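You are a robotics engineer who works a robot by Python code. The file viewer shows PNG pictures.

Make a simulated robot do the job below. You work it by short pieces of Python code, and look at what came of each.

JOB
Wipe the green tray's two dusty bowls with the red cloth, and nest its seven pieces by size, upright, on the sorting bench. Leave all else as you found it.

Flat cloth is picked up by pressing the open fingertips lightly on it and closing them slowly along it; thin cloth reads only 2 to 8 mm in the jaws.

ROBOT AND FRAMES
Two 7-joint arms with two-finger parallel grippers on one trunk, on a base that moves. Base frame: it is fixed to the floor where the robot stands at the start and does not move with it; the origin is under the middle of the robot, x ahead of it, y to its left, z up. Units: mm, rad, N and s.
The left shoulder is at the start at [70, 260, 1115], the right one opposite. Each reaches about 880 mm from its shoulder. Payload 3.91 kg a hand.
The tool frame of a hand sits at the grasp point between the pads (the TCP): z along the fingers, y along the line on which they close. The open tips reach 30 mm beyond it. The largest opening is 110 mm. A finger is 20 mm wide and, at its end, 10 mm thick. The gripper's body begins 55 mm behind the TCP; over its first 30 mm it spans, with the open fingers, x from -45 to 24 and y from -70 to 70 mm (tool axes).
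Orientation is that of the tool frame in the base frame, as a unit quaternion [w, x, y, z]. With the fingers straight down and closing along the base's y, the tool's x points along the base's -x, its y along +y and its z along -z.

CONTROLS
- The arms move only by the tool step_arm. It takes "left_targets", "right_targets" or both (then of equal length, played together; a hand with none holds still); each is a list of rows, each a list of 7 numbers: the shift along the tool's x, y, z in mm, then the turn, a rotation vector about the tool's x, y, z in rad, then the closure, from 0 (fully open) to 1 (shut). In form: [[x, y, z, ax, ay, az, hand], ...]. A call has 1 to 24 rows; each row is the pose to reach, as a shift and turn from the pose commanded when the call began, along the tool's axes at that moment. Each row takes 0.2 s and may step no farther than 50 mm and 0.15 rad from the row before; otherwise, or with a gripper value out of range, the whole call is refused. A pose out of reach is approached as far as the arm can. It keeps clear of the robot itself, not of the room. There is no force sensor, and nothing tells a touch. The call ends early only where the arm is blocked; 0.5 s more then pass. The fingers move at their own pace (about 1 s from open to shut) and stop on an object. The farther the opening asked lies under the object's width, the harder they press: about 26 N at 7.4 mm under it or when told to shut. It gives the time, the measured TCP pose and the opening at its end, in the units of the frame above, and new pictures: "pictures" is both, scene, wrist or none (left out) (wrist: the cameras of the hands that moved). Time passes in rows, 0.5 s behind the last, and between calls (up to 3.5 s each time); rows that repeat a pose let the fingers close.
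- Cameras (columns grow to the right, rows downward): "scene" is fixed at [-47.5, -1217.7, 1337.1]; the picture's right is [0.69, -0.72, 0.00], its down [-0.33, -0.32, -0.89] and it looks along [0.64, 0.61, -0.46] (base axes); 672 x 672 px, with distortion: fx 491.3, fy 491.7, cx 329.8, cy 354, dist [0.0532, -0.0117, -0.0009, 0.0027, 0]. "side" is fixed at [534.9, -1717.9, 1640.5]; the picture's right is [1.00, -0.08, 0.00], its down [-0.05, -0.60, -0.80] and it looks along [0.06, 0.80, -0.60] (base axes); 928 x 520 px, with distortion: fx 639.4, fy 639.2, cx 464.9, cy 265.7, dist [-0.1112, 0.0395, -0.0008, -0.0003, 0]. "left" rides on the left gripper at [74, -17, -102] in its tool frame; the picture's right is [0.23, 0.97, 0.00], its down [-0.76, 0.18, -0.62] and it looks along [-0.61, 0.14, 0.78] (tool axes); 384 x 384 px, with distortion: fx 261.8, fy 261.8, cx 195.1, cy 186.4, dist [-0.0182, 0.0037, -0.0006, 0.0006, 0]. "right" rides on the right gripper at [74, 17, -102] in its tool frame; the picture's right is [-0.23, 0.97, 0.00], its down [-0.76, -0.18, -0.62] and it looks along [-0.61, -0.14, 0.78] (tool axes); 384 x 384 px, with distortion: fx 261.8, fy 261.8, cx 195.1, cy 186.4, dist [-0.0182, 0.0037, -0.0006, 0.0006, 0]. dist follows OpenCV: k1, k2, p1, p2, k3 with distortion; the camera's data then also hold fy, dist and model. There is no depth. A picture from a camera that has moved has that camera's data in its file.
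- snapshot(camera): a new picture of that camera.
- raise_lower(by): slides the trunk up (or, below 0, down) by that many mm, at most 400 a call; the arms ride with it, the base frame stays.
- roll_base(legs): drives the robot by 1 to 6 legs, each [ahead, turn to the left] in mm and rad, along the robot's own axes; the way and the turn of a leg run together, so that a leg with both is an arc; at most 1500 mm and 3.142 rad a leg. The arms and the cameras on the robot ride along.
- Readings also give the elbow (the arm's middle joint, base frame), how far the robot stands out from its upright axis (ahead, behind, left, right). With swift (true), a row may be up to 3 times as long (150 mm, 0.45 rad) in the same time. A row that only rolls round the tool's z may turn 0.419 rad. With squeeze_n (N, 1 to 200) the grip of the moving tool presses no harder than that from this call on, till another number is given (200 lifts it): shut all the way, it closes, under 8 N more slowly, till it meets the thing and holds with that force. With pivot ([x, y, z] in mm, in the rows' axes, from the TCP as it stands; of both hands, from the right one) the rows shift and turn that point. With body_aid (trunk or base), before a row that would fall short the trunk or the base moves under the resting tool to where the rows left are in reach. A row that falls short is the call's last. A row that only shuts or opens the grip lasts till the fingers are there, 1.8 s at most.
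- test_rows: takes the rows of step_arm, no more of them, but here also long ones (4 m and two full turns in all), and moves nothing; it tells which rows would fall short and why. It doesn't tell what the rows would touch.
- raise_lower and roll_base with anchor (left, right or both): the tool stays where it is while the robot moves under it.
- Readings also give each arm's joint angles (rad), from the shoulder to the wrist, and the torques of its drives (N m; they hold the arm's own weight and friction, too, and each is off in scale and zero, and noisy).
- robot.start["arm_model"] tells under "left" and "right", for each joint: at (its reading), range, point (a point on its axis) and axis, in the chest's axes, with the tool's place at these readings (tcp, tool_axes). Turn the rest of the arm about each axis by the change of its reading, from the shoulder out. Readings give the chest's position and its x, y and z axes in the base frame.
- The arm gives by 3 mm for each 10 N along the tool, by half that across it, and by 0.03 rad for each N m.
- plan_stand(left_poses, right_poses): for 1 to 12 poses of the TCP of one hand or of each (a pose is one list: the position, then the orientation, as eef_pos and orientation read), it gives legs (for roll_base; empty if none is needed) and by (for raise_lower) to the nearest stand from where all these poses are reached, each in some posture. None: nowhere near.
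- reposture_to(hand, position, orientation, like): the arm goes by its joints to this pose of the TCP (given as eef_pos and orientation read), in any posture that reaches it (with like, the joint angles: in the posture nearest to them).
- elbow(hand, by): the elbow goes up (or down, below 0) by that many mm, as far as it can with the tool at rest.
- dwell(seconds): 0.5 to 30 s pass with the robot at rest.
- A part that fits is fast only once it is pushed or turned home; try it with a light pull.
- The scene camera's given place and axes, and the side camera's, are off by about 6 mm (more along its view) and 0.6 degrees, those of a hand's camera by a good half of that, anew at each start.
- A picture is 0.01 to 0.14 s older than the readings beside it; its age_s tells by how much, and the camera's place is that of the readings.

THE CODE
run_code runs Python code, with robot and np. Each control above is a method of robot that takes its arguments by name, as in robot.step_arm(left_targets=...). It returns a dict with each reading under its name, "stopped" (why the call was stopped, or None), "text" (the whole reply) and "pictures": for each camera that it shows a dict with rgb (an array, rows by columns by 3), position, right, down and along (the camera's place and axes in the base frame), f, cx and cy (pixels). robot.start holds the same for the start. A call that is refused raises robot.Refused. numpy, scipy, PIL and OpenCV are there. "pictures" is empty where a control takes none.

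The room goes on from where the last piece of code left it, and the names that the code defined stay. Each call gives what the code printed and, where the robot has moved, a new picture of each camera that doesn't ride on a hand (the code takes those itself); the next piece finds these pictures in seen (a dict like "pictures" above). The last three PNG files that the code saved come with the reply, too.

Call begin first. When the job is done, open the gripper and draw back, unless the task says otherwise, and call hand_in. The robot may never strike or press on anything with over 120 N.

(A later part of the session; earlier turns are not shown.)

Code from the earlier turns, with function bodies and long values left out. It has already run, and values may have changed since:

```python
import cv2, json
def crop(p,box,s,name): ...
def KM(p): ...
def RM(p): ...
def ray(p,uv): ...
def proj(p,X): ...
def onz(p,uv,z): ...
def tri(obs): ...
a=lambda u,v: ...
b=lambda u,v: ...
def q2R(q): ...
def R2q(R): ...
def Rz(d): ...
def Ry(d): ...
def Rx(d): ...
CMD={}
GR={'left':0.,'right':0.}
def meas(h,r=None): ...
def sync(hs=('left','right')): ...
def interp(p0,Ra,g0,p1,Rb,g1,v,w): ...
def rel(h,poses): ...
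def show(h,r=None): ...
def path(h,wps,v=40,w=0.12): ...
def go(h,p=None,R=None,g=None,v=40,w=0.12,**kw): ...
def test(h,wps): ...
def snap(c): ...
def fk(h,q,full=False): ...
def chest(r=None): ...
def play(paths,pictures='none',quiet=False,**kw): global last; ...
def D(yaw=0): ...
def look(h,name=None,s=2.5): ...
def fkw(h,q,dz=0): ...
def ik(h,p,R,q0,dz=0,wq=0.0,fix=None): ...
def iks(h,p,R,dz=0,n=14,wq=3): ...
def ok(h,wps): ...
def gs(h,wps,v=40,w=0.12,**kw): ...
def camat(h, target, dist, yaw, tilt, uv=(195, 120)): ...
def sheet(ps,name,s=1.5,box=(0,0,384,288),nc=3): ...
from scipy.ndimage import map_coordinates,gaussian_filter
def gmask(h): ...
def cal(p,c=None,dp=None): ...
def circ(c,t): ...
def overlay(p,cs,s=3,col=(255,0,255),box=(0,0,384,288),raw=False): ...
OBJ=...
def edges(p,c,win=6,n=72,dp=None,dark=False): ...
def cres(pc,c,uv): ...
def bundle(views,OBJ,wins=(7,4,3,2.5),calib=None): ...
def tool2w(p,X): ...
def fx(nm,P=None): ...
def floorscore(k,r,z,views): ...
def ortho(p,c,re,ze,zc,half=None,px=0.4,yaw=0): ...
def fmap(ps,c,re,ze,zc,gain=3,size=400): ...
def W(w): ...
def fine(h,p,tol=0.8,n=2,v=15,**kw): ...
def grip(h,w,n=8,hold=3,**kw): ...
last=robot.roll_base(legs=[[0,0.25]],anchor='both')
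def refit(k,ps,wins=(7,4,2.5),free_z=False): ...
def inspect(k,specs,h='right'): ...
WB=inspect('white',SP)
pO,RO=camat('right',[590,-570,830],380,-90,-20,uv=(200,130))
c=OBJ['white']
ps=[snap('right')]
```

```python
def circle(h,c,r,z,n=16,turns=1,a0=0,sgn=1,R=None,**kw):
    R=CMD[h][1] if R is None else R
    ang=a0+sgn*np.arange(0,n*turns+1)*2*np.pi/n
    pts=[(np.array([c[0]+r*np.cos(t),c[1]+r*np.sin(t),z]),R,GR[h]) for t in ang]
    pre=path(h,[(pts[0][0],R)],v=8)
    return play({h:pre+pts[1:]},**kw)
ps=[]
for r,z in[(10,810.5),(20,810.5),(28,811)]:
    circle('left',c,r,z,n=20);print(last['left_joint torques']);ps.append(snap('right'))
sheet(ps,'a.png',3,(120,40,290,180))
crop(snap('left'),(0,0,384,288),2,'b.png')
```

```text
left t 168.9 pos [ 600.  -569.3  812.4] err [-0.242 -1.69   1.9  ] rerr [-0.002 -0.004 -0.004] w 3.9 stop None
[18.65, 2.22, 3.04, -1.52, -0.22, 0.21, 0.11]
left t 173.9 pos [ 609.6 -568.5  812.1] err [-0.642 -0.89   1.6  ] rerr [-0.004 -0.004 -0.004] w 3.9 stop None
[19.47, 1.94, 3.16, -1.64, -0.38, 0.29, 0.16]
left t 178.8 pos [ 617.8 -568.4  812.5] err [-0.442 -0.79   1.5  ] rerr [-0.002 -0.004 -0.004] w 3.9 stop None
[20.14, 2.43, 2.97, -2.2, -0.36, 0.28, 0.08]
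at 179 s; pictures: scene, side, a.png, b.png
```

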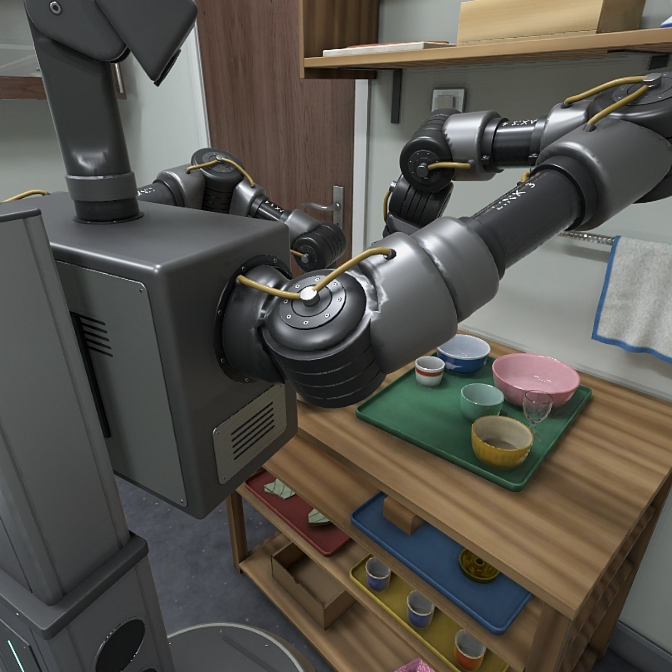

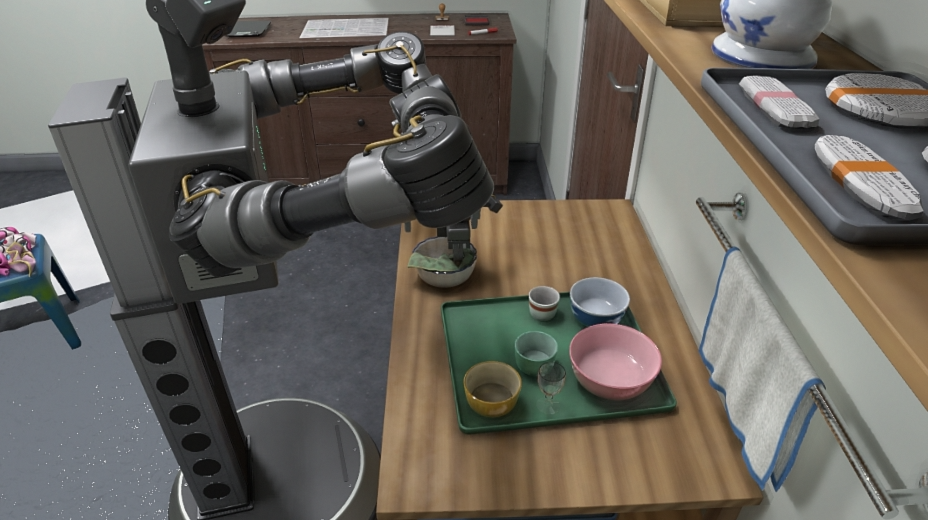

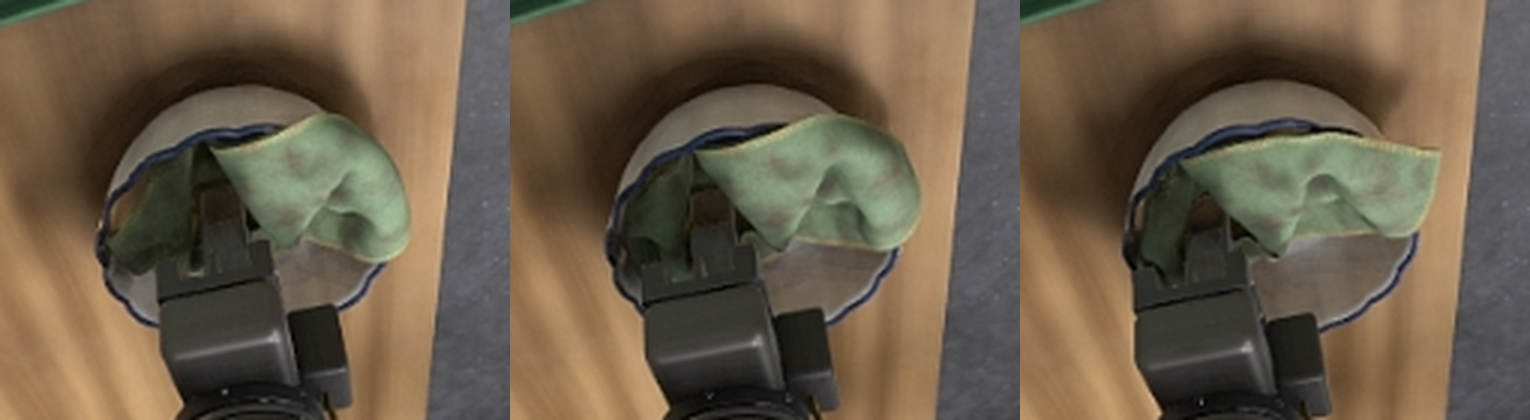

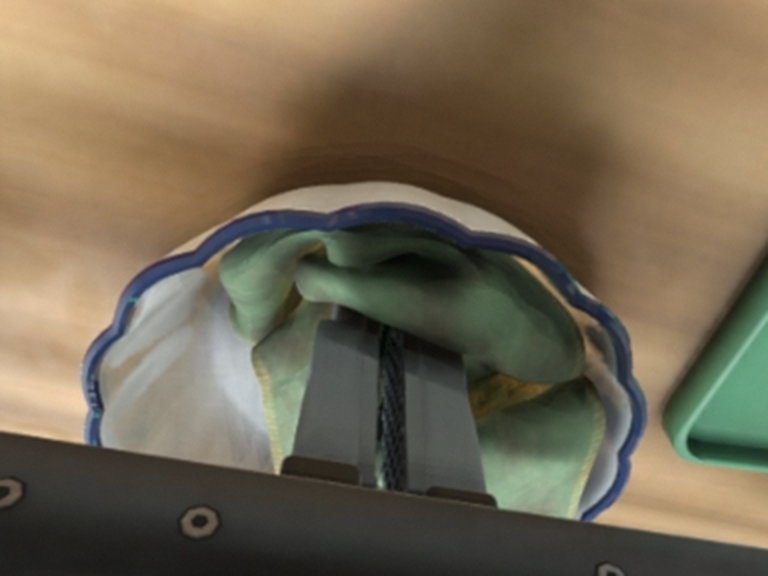

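```python
circle('left',c,32,811,n=22,sgn=-1);print(last['left_joint torques']);ps=[snap('right')]
circle('left',c,24,810,n=20,sgn=-1);print(last['left_joint torques']);ps.append(snap('right'))
go('left',(c[0],c[1],811),v=8);go('left',(c[0],c[1],900),v=10);ps.append(snap('right'))
go('left',(c[0],c[1],1010),v=15);ps.append(snap('right'))
gs('left',[((640,-300,1010),D(0))],v=25)
sheet(ps,'a.png',2,(100,20,320,220),4)
WA=inspect('white',[(300,-80,10),(300,-40,10),(300,0,15)]);refit('white',WA,wins=(10,6,3))
sheet(WA,'b.png',3,(110,20,290,190))
def cmap(ps,c,re,ze,zc,gain=12,size=400):
    L=[]
    for p in ps:
        im,r=ortho(p,c,re,ze,zc)
        ch=np.log((im[...,0]+5)/(im[...,2]+5));ch[np.nanmax(im,2)>235]=np.nan
        if np.isfinite(ch[r<re]).mean()<0.5: continue
        L.append(ch-np.nanmedian(ch[r<re]))
    m=gaussian_filter(np.nan_to_num(np.nanmedian(L,0)),2);m[r>re+2]=0
    return cv2.resize(np.repeat(np.clip(170-170*gain*m,0,255).astype(np.uint8)[...,None],3,2),(size,size))
c0w=np.array([590.24,-567.6,818,68.8])
sheet([cmap(WB,c0w,53,769,765,8),cmap(WA,OBJ['white'],53,769,765,8),fmap(WA,OBJ['white'],53,769,765)],'c.png',1,(0,0,400,400))
```

```text
left t 183.8 pos [ 621.7 -566.5  812.2] err [-0.542  1.11   1.2  ] rerr [ 0.006 -0.002 -0.004] w 3.9 stop None
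[19.62, 1.26, 3.82, -2.09, 0.49, -0.06, 0.19]
left t 188.7 pos [ 614.3 -568.2  811.4] err [ 0.058 -0.59   1.4  ] rerr [ 0.004 -0.002 -0.004] w 3.9 stop None
[19.2, 1.47, 4.17, -1.66, 0.33, 0.25, 0.18]
left t 190.0 pos [ 589.8 -569.3  811.3] err [-0.442 -1.69   0.3  ] rerr [ 0.002 -0.006 -0.002] w 3.9 stop None
left t 192.2 pos [ 588.4 -567.5  898.6] err [-1.842  0.11  -1.4  ] rerr [ 0.002 -0.002 -0.004] w 3.9 stop None
left t 194.5 pos [ 589.6 -567.7 1010.3] err [-0.642 -0.09   0.3  ] rerr [ 0.002 -0.002 -0.004] w 3.9 stop None
left t 197.6 pos [ 639.6 -301.4 1007.7] err [-0.4 -1.4 -2.3] rerr [ 0.    -0.002 -0.004] w 3.9 stop None
white [ 586.959 -570.442  817.991   68.8  ] med 0.89 n 207
at 204 s; pictures: scene, side, a.png, b.png, c.png
```

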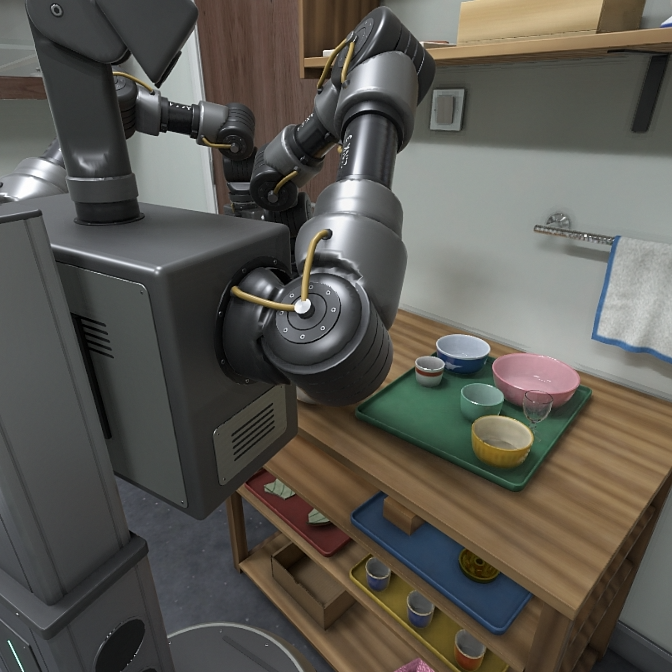

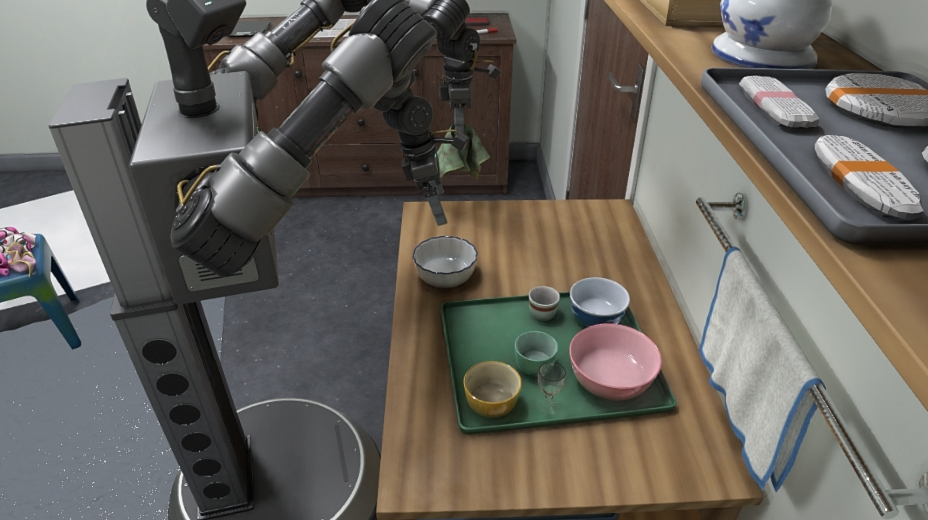

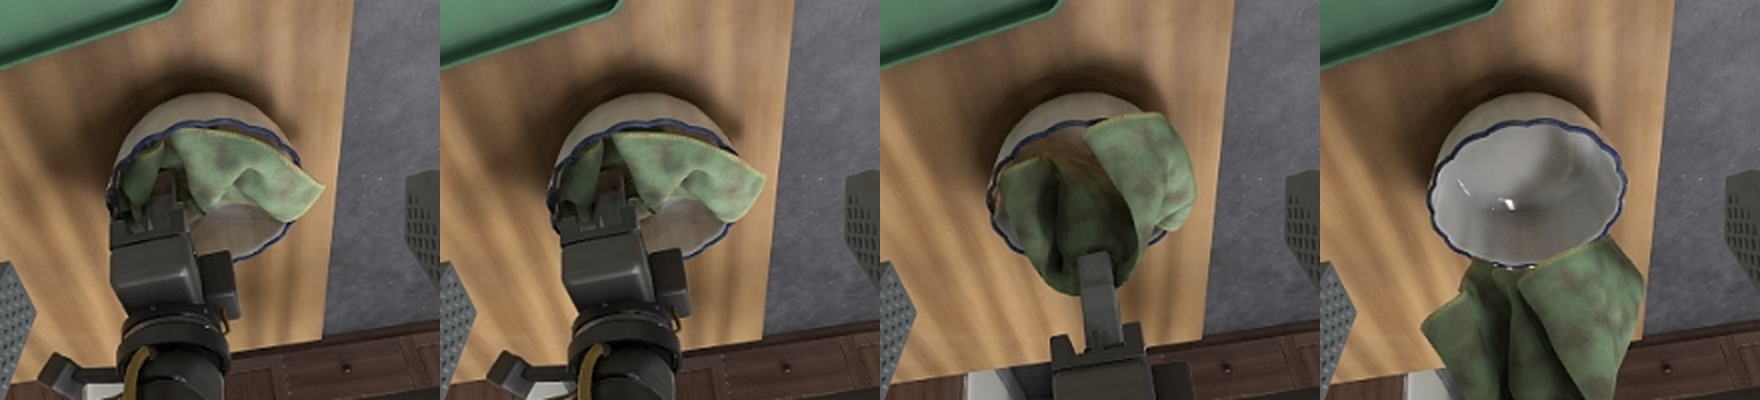

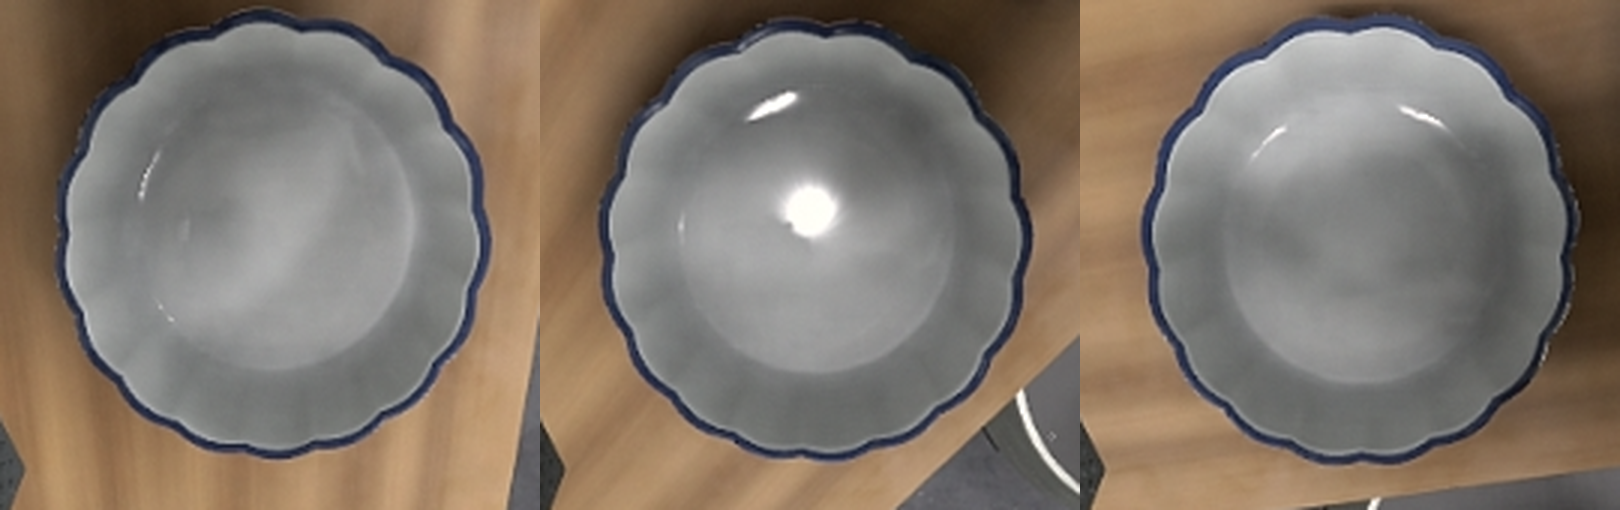

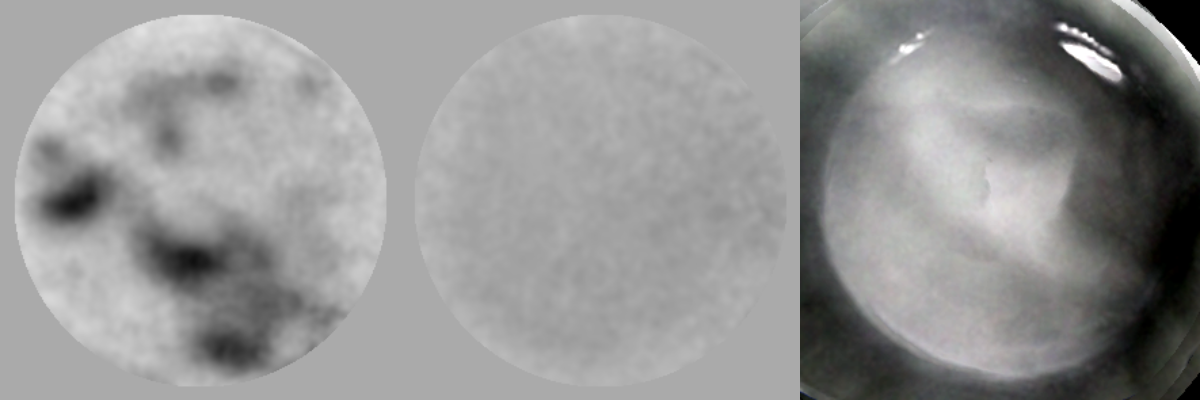

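```python
def lower(h,xy,z0,z1,step=1.5,dT=1.6,dz=1.6):
    # step down until the shoulder torque drops or the tool lags
    go(h,(*xy,z0),v=8,quiet=True);T0=last[h+'_joint torques'][0];e0=meas(h)[0][2]-z0
    for z in np.arange(z0-step,z1-.01,-step):
        go(h,(*xy,z),quiet=True);p,_=meas(h);T=last[h+'_joint torques'][0]
        print('  z',z,p,'lag %.1f'%(p[2]-z-e0),'dT %.1f'%(T-T0),last[h+'_gripper_width'])
        if T0-T>dT and p[2]-z-e0>0.7 or p[2]-z-e0>dz+1.5: return True
    return False
c=OBJ['white']
gs('right',[((c[0],c[1],900),D(0),W(85))]);fine('right',(c[0],c[1],828),tol=1.6)
grip('right',110,10)
go('right',CMD['right'][0]+[0,0,10],v=4);pa=look('right');assert last['right_gripper_width']<107.5
go('right',(c[0],c[1],872),v=8);gs('right',[((655,-765,872),None)],v=15)
pb=look('right')
print(lower('right',(655,-765),839,829))
sheet([pa,pb,snap('right')],'a.png')
```

```text
right t 205.3 pos [ 583.7 -569.3  900.8] err [-3.259  1.142  0.8  ] rerr [-0.    -0.002  0.002] w 84.9 stop None
right t 206.8 pos [ 587.9 -572.   826.6] err [ 0.941 -1.558 -1.4  ] rerr [-0.    -0.002  0.002] w 84.9 stop None
right t 214.4 pos [ 587.1 -571.6  826.1] err [ 0.141 -1.158 -1.9  ] rerr [-0.002 -0.002  0.002] w 104.5 stop None
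right t 215.4 pos [ 586.8 -568.8  835.6] err [-0.159  1.642 -2.4  ] rerr [-0.002 -0.002  0.002] w 104.5 stop None
right t 217.0 pos [ 586.1 -568.8  870.2] err [-0.859  1.642 -1.8  ] rerr [-0.002 -0.002  0.002] w 104.5 stop None
right t 220.3 pos [ 653.1 -765.4  870.1] err [-1.9 -0.4 -1.9] rerr [ 0.002 -0.002 -0.002] w 104.5 stop None
  z 837.5 [ 655.2 -763.2  835.5] lag -0.7 dT -0.8 104.5
  z 836.0 [ 654.5 -765.   835.2] lag 0.5 dT -1.3 104.5
  z 834.5 [ 654.6 -764.9  832.2] lag -1.0 dT -0.3 104.5
  z 833.0 [ 654.8 -765.   832.2] lag 0.5 dT -1.1 104.5
  z 831.5 [ 654.8 -765.   832.2] lag 2.0 dT -3.3 104.5
True
at 225 s; pictures: scene, side, a.png
```

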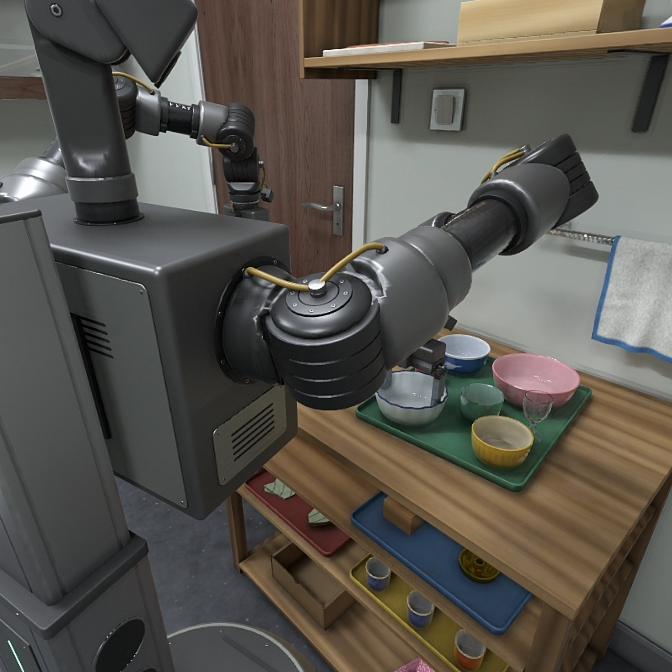

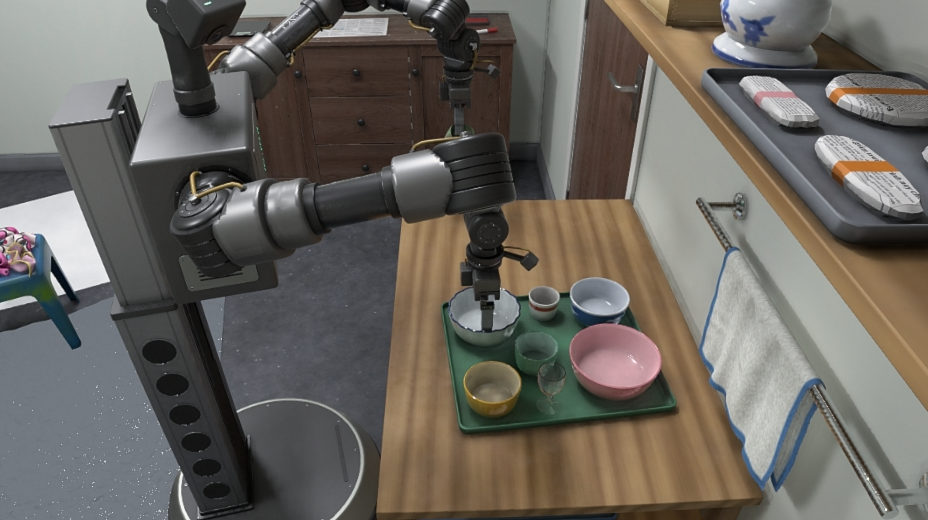

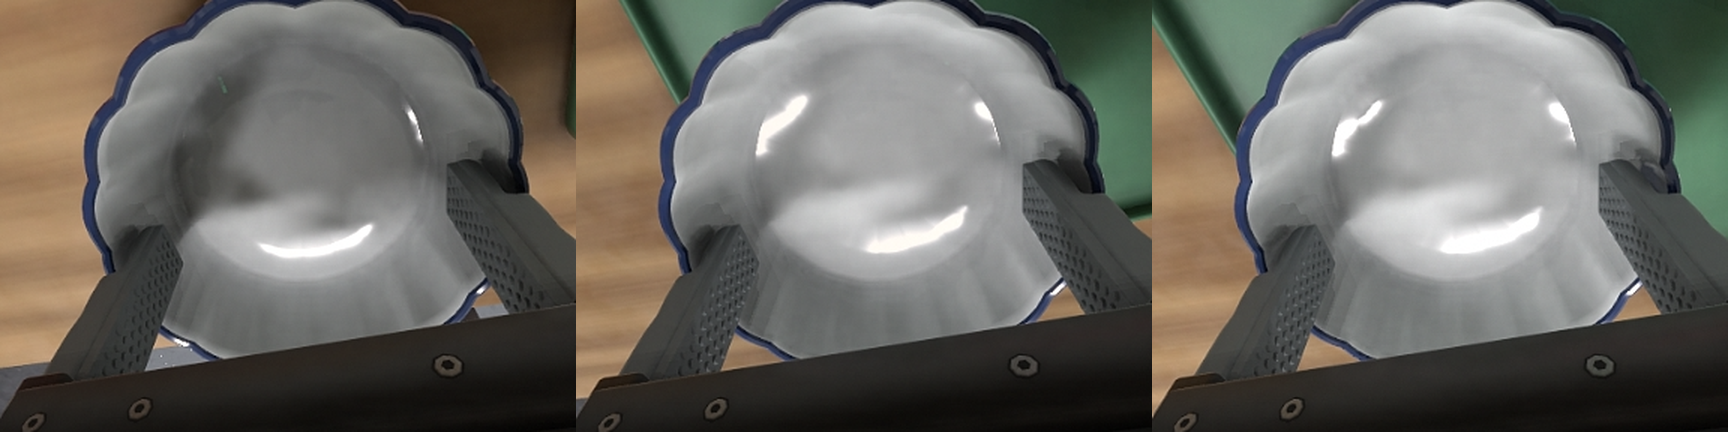

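```python
grip('right',85,4);go('right',(655,-765,920),v=20);grip('right',110,2,1,quiet=True)
OBJ['white']=np.array([655,-765,822.5,68.8])
YB=inspect('yellow',[(260,0,20),(260,-40,10),(260,-80,10)]);c=refit('yellow',YB,wins=(4,2.5));cy0=c.copy()
sheet(YB,'a.png',3,(110,20,290,190))
gs('right',[((c[0],c[1],900),D(0),W(50))]);fine('right',(c[0],c[1],830),tol=1.6)
grip('right',76,10)
go('right',CMD['right'][0]+[0,0,10],v=4);pa=look('right')
sheet([cmap(YB,cy0,38,774,769,5),fmap(YB,cy0,38,774,769),cv2.resize(pa['rgb'],(400,400))],'b.png',1.3,(0,0,400,400))
```

```text
right t 227.2 pos [ 654.6 -765.6  830.2] err [-0.4 -0.6 -1.3] rerr [-0.002 -0.    -0.   ] w 85.4 stop None
right t 228.6 pos [ 653.  -764.9  920.9] err [-2.   0.1  0.9] rerr [-0.002 -0.    -0.   ] w 85.4 stop None
yellow [ 649.206 -956.332  818.688   49.64 ] med 0.43 n 215
right t 239.0 pos [ 649.7 -955.7  899.5] err [ 0.494  0.632 -0.5  ] rerr [ 0.004 -0.002  0.002] w 50.1 stop None
right t 240.6 pos [ 649.4 -955.1  830.4] err [0.194 1.232 0.4  ] rerr [ 0.004 -0.    -0.   ] w 50.1 stop None
right t 253.2 pos [ 649.5 -955.7  830.3] err [0.294 0.632 0.3  ] rerr [ 0.004 -0.    -0.   ] w 69.1 stop None
right t 254.2 pos [ 648.8 -957.2  837. ] err [-0.406 -0.868 -3.   ] rerr [ 0.004 -0.    -0.   ] w 69.1 stop None
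at 254 s; pictures: scene, side, a.png, b.png
```

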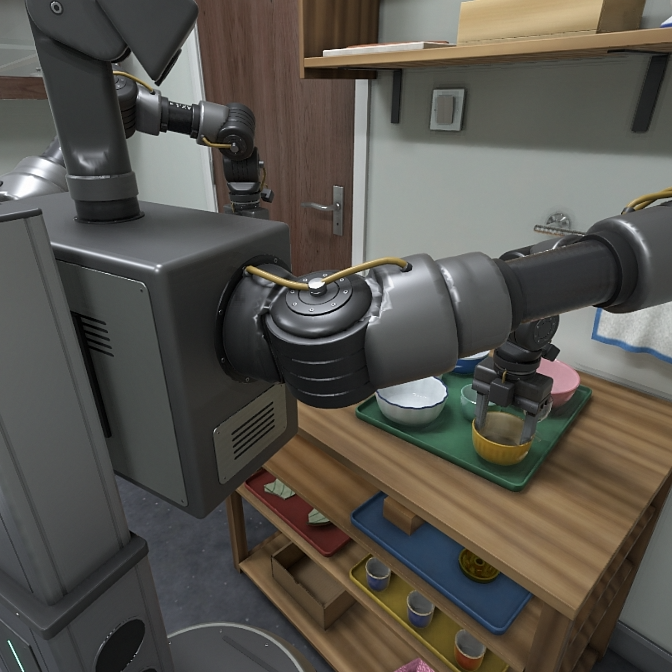

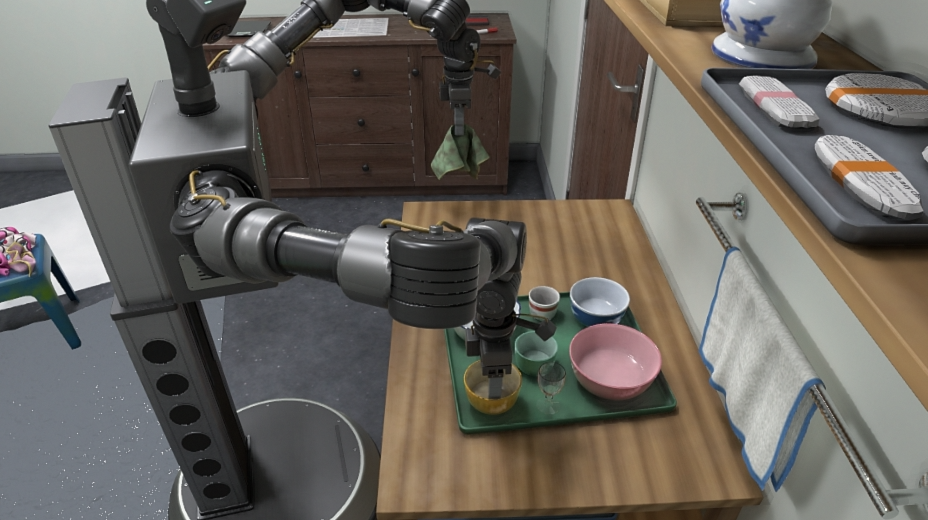

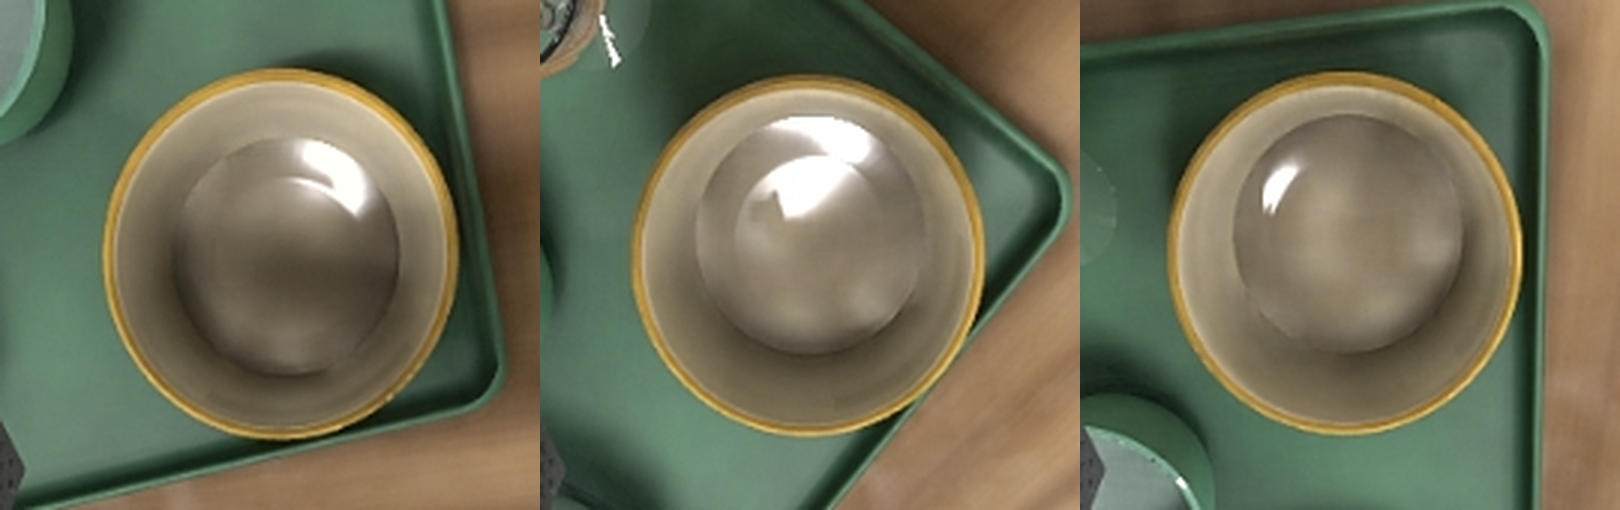

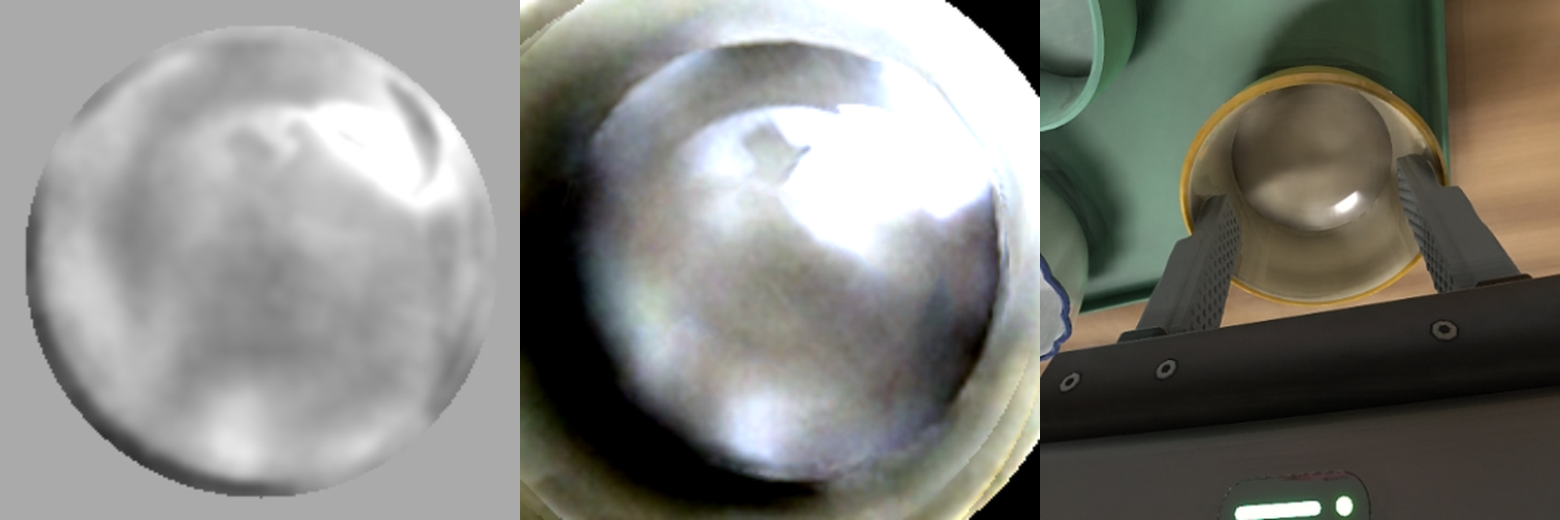

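```python
c=OBJ['yellow']
go('right',(c[0]-3,c[1],920),v=10);gs('right',[((600,-565,920),None)],v=20);pa=look('right')
print(lower('right',(600,-565),832,822))
grip('right',50,4);go('right',(600,-565,900),v=20);grip('right',110,2,1,quiet=True)
OBJ['yellow']=np.array([600,-565,814.5,49.64])
YB2=inspect('yellow',[(300,0,15),(300,-40,10),(300,-80,10)]);c=refit('yellow',YB2,wins=(6,4,2.5));cy1=c.copy()
sheet(YB2,'a.png',4,(130,40,260,170))
sheet([cmap(YB2,cy1,38,770,765,8),fmap(YB2,cy1,38,770,765)],'b.png',1.3,(0,0,400,400))
gs('right',[((590,-700,1000),D(-85)),(pO,RO)])
```

```text
right t 258.5 pos [ 646.6 -955.6  918.9] err [ 0.394  0.732 -1.1  ] rerr [ 0.004 -0.    -0.   ] w 69.0 stop None
right t 263.2 pos [ 599.7 -564.6  919.4] err [-0.3  0.4 -0.6] rerr [-0.    -0.    -0.002] w 69.1 stop None
  z 830.5 [ 600.1 -565.5  829. ] lag 0.9 dT -0.1 69.1
  z 829.0 [ 599.7 -566.6  826.2] lag -0.4 dT -0.1 69.1
  z 827.5 [ 600.8 -565.9  825.4] lag 0.3 dT 0.2 69.1
  z 826.0 [ 600.9 -565.9  825.3] lag 1.7 dT -2.1 69.1
True
right t 271.4 pos [ 599.7 -564.9  824.3] err [-0.3  0.1 -1.7] rerr [-0.    -0.    -0.002] w 50.5 stop None
right t 272.6 pos [ 599.  -563.9  900.4] err [-1.   1.1  0.4] rerr [-0.    -0.    -0.002] w 50.5 stop None
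yellow [ 600.664 -564.94   814.5     49.64 ] med 0.67 n 202
right t 281.8 pos [ 576.2 -740.3 1021.9] err [-0.059 -1.483  0.152] rerr [ 0.003 -0.003  0.001] w 109.9 stop None
at 282 s; pictures: scene, side, a.png, b.png
```

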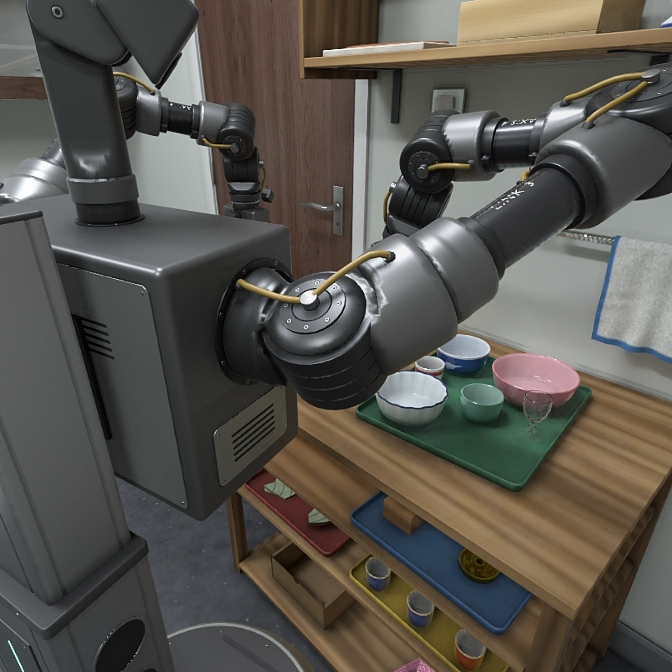

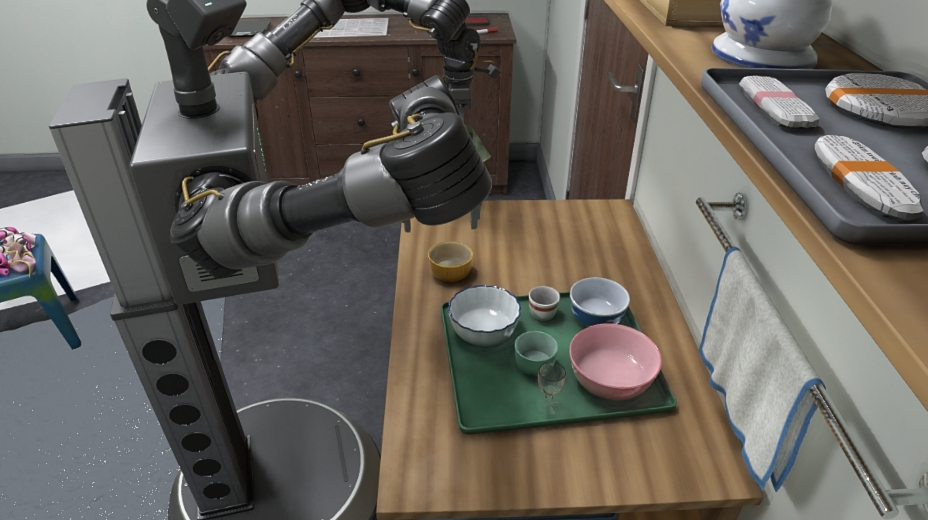

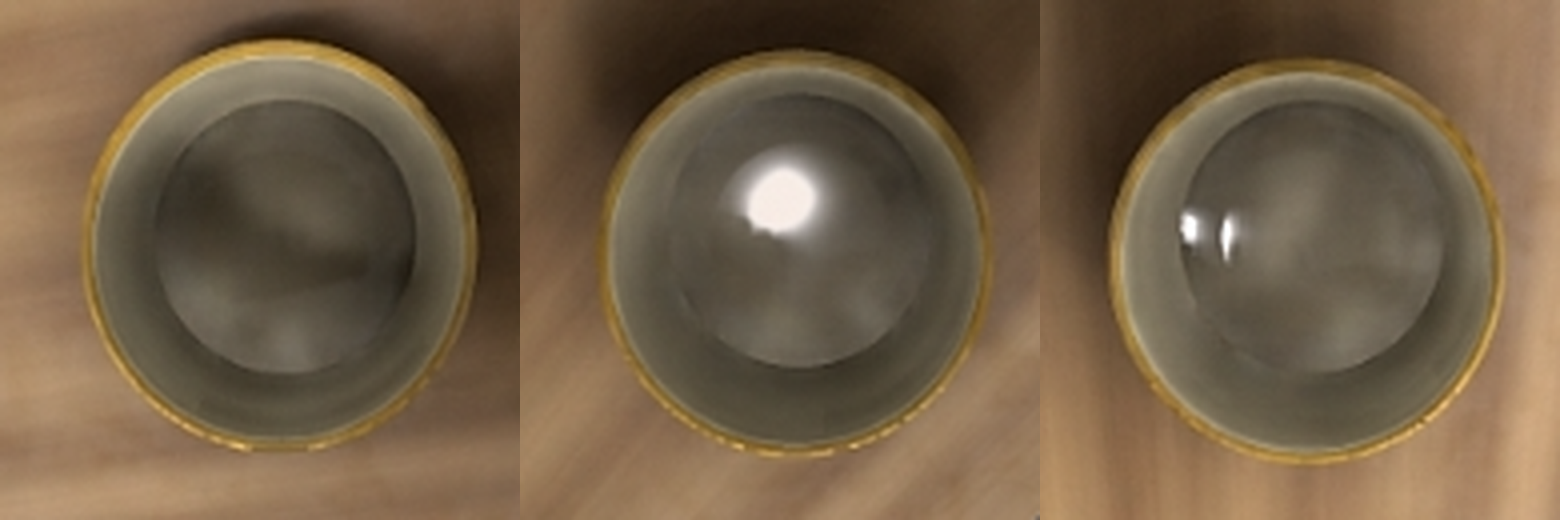

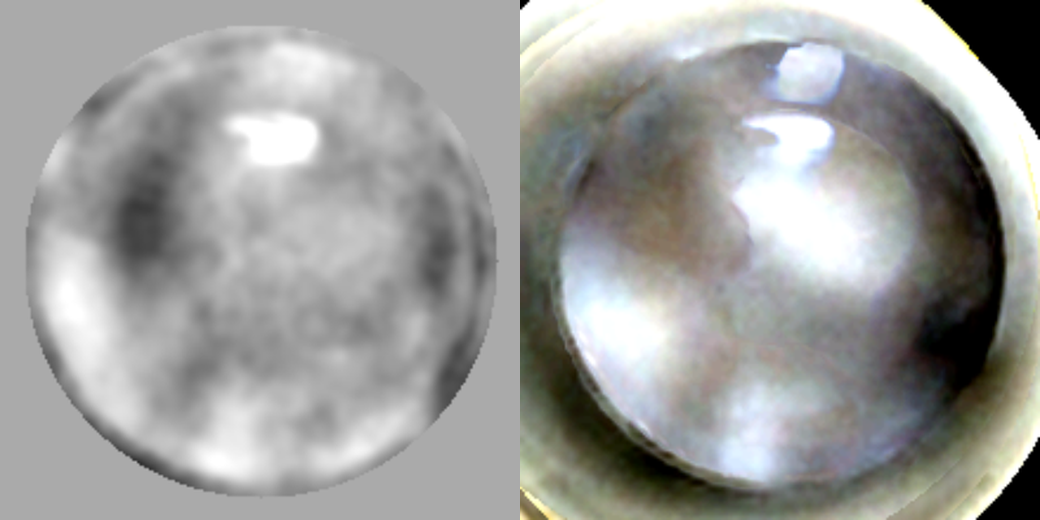

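```python
gs('left',[((c[0],c[1],1010),D(0))],v=20)
ps=[]
for z in(930,890,860,840):
    go('left',(c[0],c[1],z),v=8);ps.append(snap('right'));print(last['left_joint torques'])
    if z<900 and last['left_joint torques'][0]<18: break
sheet(ps,'a.png',2,(100,20,320,220),4);crop(snap('left'),(0,0,384,288),2,'b.png')
```

```text
left t 288.4 pos [ 599.7 -564.  1011.5] err [-0.964  0.94   1.5  ] rerr [ 0.002 -0.002 -0.004] w 3.9 stop None
left t 290.9 pos [ 599.7 -566.6  930.2] err [-0.964 -1.66   0.2  ] rerr [ 0.002 -0.002 -0.004] w 3.9 stop None
[20.09, 2.38, 4.37, -3.21, 0.01, 0.35, 0.13]
left t 292.4 pos [ 600.7 -565.8  889.8] err [ 0.036 -0.86  -0.2  ] rerr [ 0.002 -0.002 -0.004] w 3.9 stop None
[20.24, 2.18, 4.28, -2.64, 0.01, 0.28, 0.15]
left t 293.6 pos [ 601.4 -565.7  859.1] err [ 0.736 -0.76  -0.9  ] rerr [ 0.002 -0.002 -0.004] w 3.9 stop None
[21.01, 2.4, 4.78, -2.0, 0.08, 0.29, 0.15]
left t 294.9 pos [ 600.4 -565.8  839.5] err [-0.264 -0.86  -0.5  ] rerr [ 0.002 -0.004 -0.004] w 3.9 stop None
[20.71, 2.39, 4.4, -1.87, -0.01, 0.44, 0.13]
at 295 s; pictures: scene, side, a.png, b.png
```

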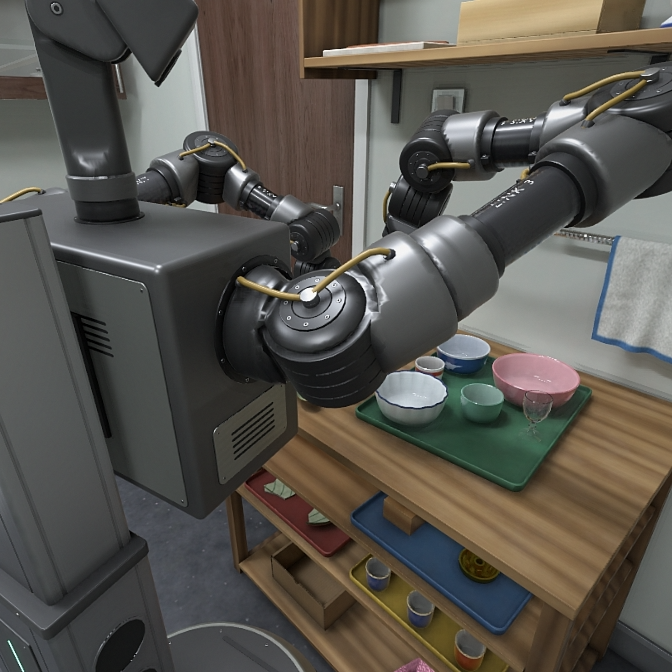

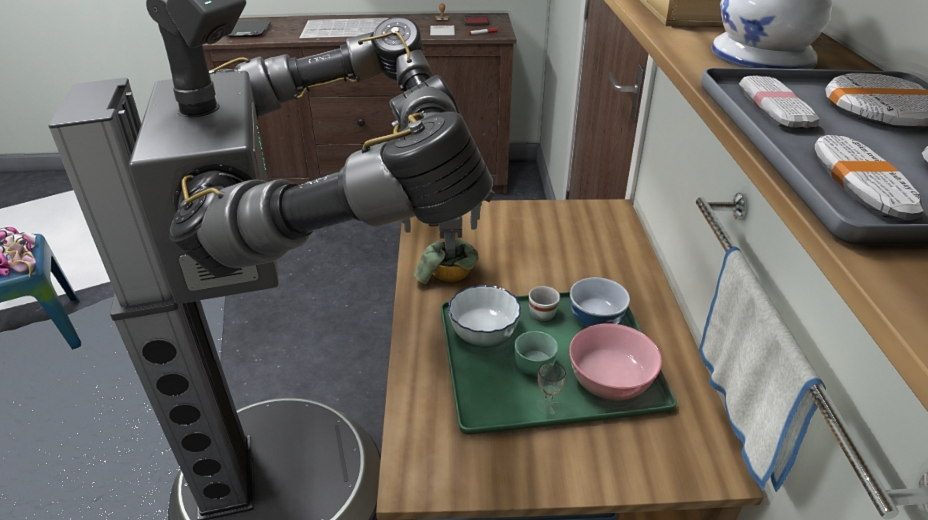

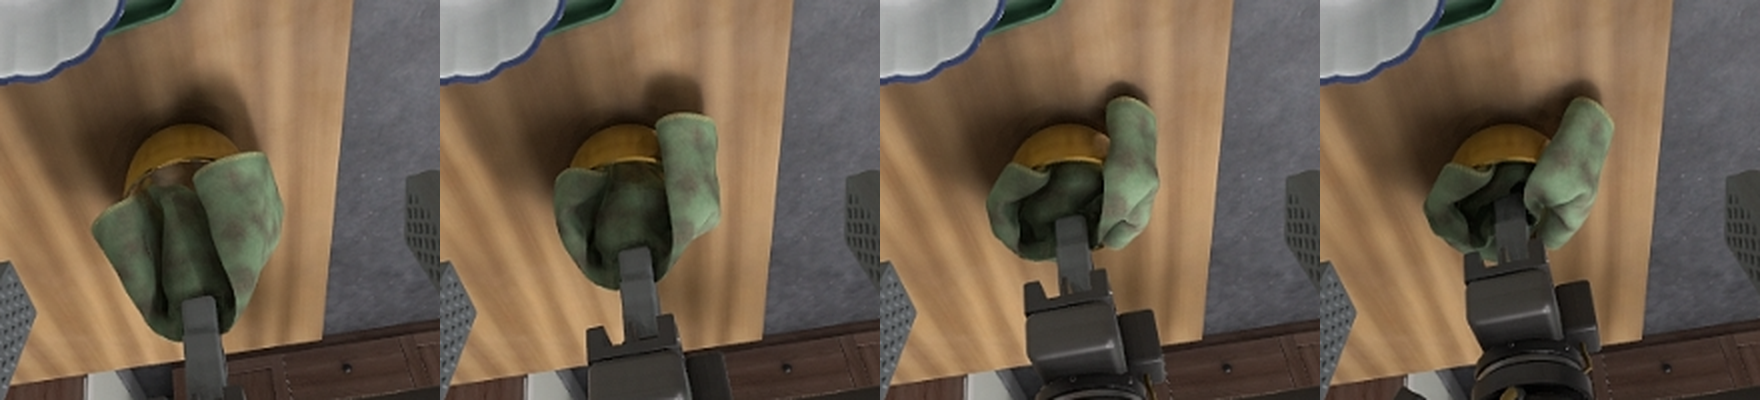

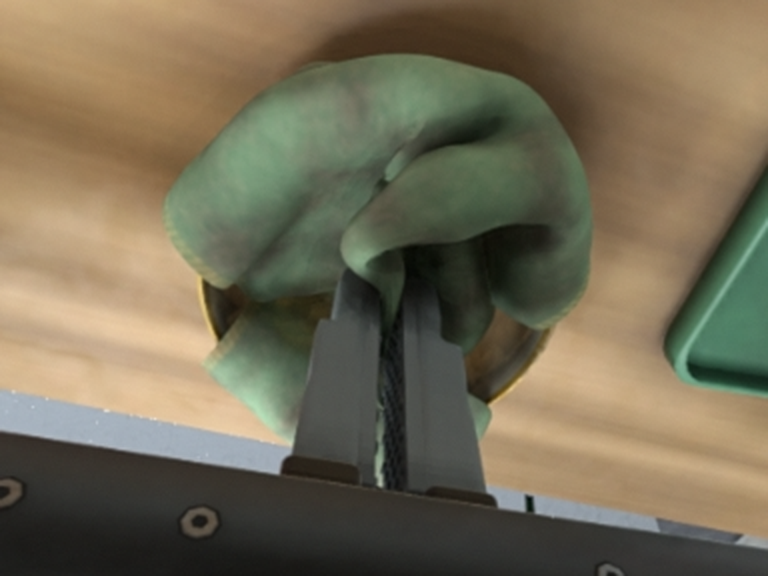

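```python
for z in np.arange(836,797,-2.5):
    go('left',(c[0],c[1],z),quiet=True);p,R=meas('left');print(z,p,round(p[2]-z,1),last['left_joint torques'])
    if p[2]-z>1.0 and last['left_joint torques'][0]<18.8: break
zc=z;ps=[snap('right')]
circle('left',c,8,zc,n=14);print(last['left_joint torques']);ps.append(snap('right'))
circle('left',c,14,zc,n=16);print(last['left_joint torques']);ps.append(snap('right'))
sheet(ps,'a.png',3,(120,40,290,180));crop(snap('left'),(0,0,384,288),2,'b.png')
```

```text
836.0 [ 600.1 -566.4  836.9] 0.9 [20.08, 1.35, 4.18, -2.16, 0.09, 0.32, 0.11]
833.5 [ 600.6 -565.4  832.6] -0.9 [20.38, 2.15, 4.09, -2.08, 0.08, 0.33, 0.11]
831.0 [ 600.8 -565.9  830.5] -0.5 [20.38, 1.62, 4.27, -2.22, 0.1, 0.29, 0.1]
828.5 [ 598.8 -564.8  827.4] -1.1 [20.34, 1.35, 4.22, -2.18, 0.09, 0.35, 0.08]
826.0 [ 599.4 -564.9  824.7] -1.3 [20.44, 1.46, 4.18, -2.11, 0.01, 0.32, 0.1]
823.5 [ 600.8 -565.3  822.1] -1.4 [20.48, 1.41, 4.14, -2.04, 0.08, 0.3, 0.11]
821.0 [ 600.3 -565.3  819.2] -1.8 [20.98, 1.02, 4.25, -2.23, -0.04, 0.48, 0.05]
818.5 [ 601.4 -565.6  817.4] -1.1 [19.76, 1.25, 4.01, -1.58, 0.05, 0.34, 0.14]
816.0 [ 599.4 -565.6  816.7] 0.7 [19.12, 0.86, 3.63, -1.8, 0.1, 0.38, 0.08]
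813.5 [ 599.7 -565.4  812.5] -1.0 [18.97, 1.2, 3.45, -1.8, 0.09, 0.4, 0.13]
811.0 [ 598.2 -565.6  811.6] 0.6 [18.13, 1.26, 3.12, -1.1, 0.14, 0.39, 0.12]
808.5 [ 598.7 -565.7  811.1] 2.6 [16.97, 0.76, 2.55, -1.81, -0.02, 0.19, 0.17]
left t 306.2 pos [ 607.7 -566.5  810.8] err [-0.964 -1.56   2.3  ] rerr [ 0.    -0.002 -0.004] w 3.9 stop None
[19.18, 1.84, 2.63, -2.1, -0.32, 0.1, 0.13]
left t 309.9 pos [ 612.6 -567.4  809.8] err [-2.064 -2.46   1.3  ] rerr [-0.    -0.    -0.004] w 3.9 stop None
[19.46, 2.34, 2.26, -2.54, -0.3, -0.21, 0.08]
at 310 s; pictures: scene, side, a.png, b.png
```

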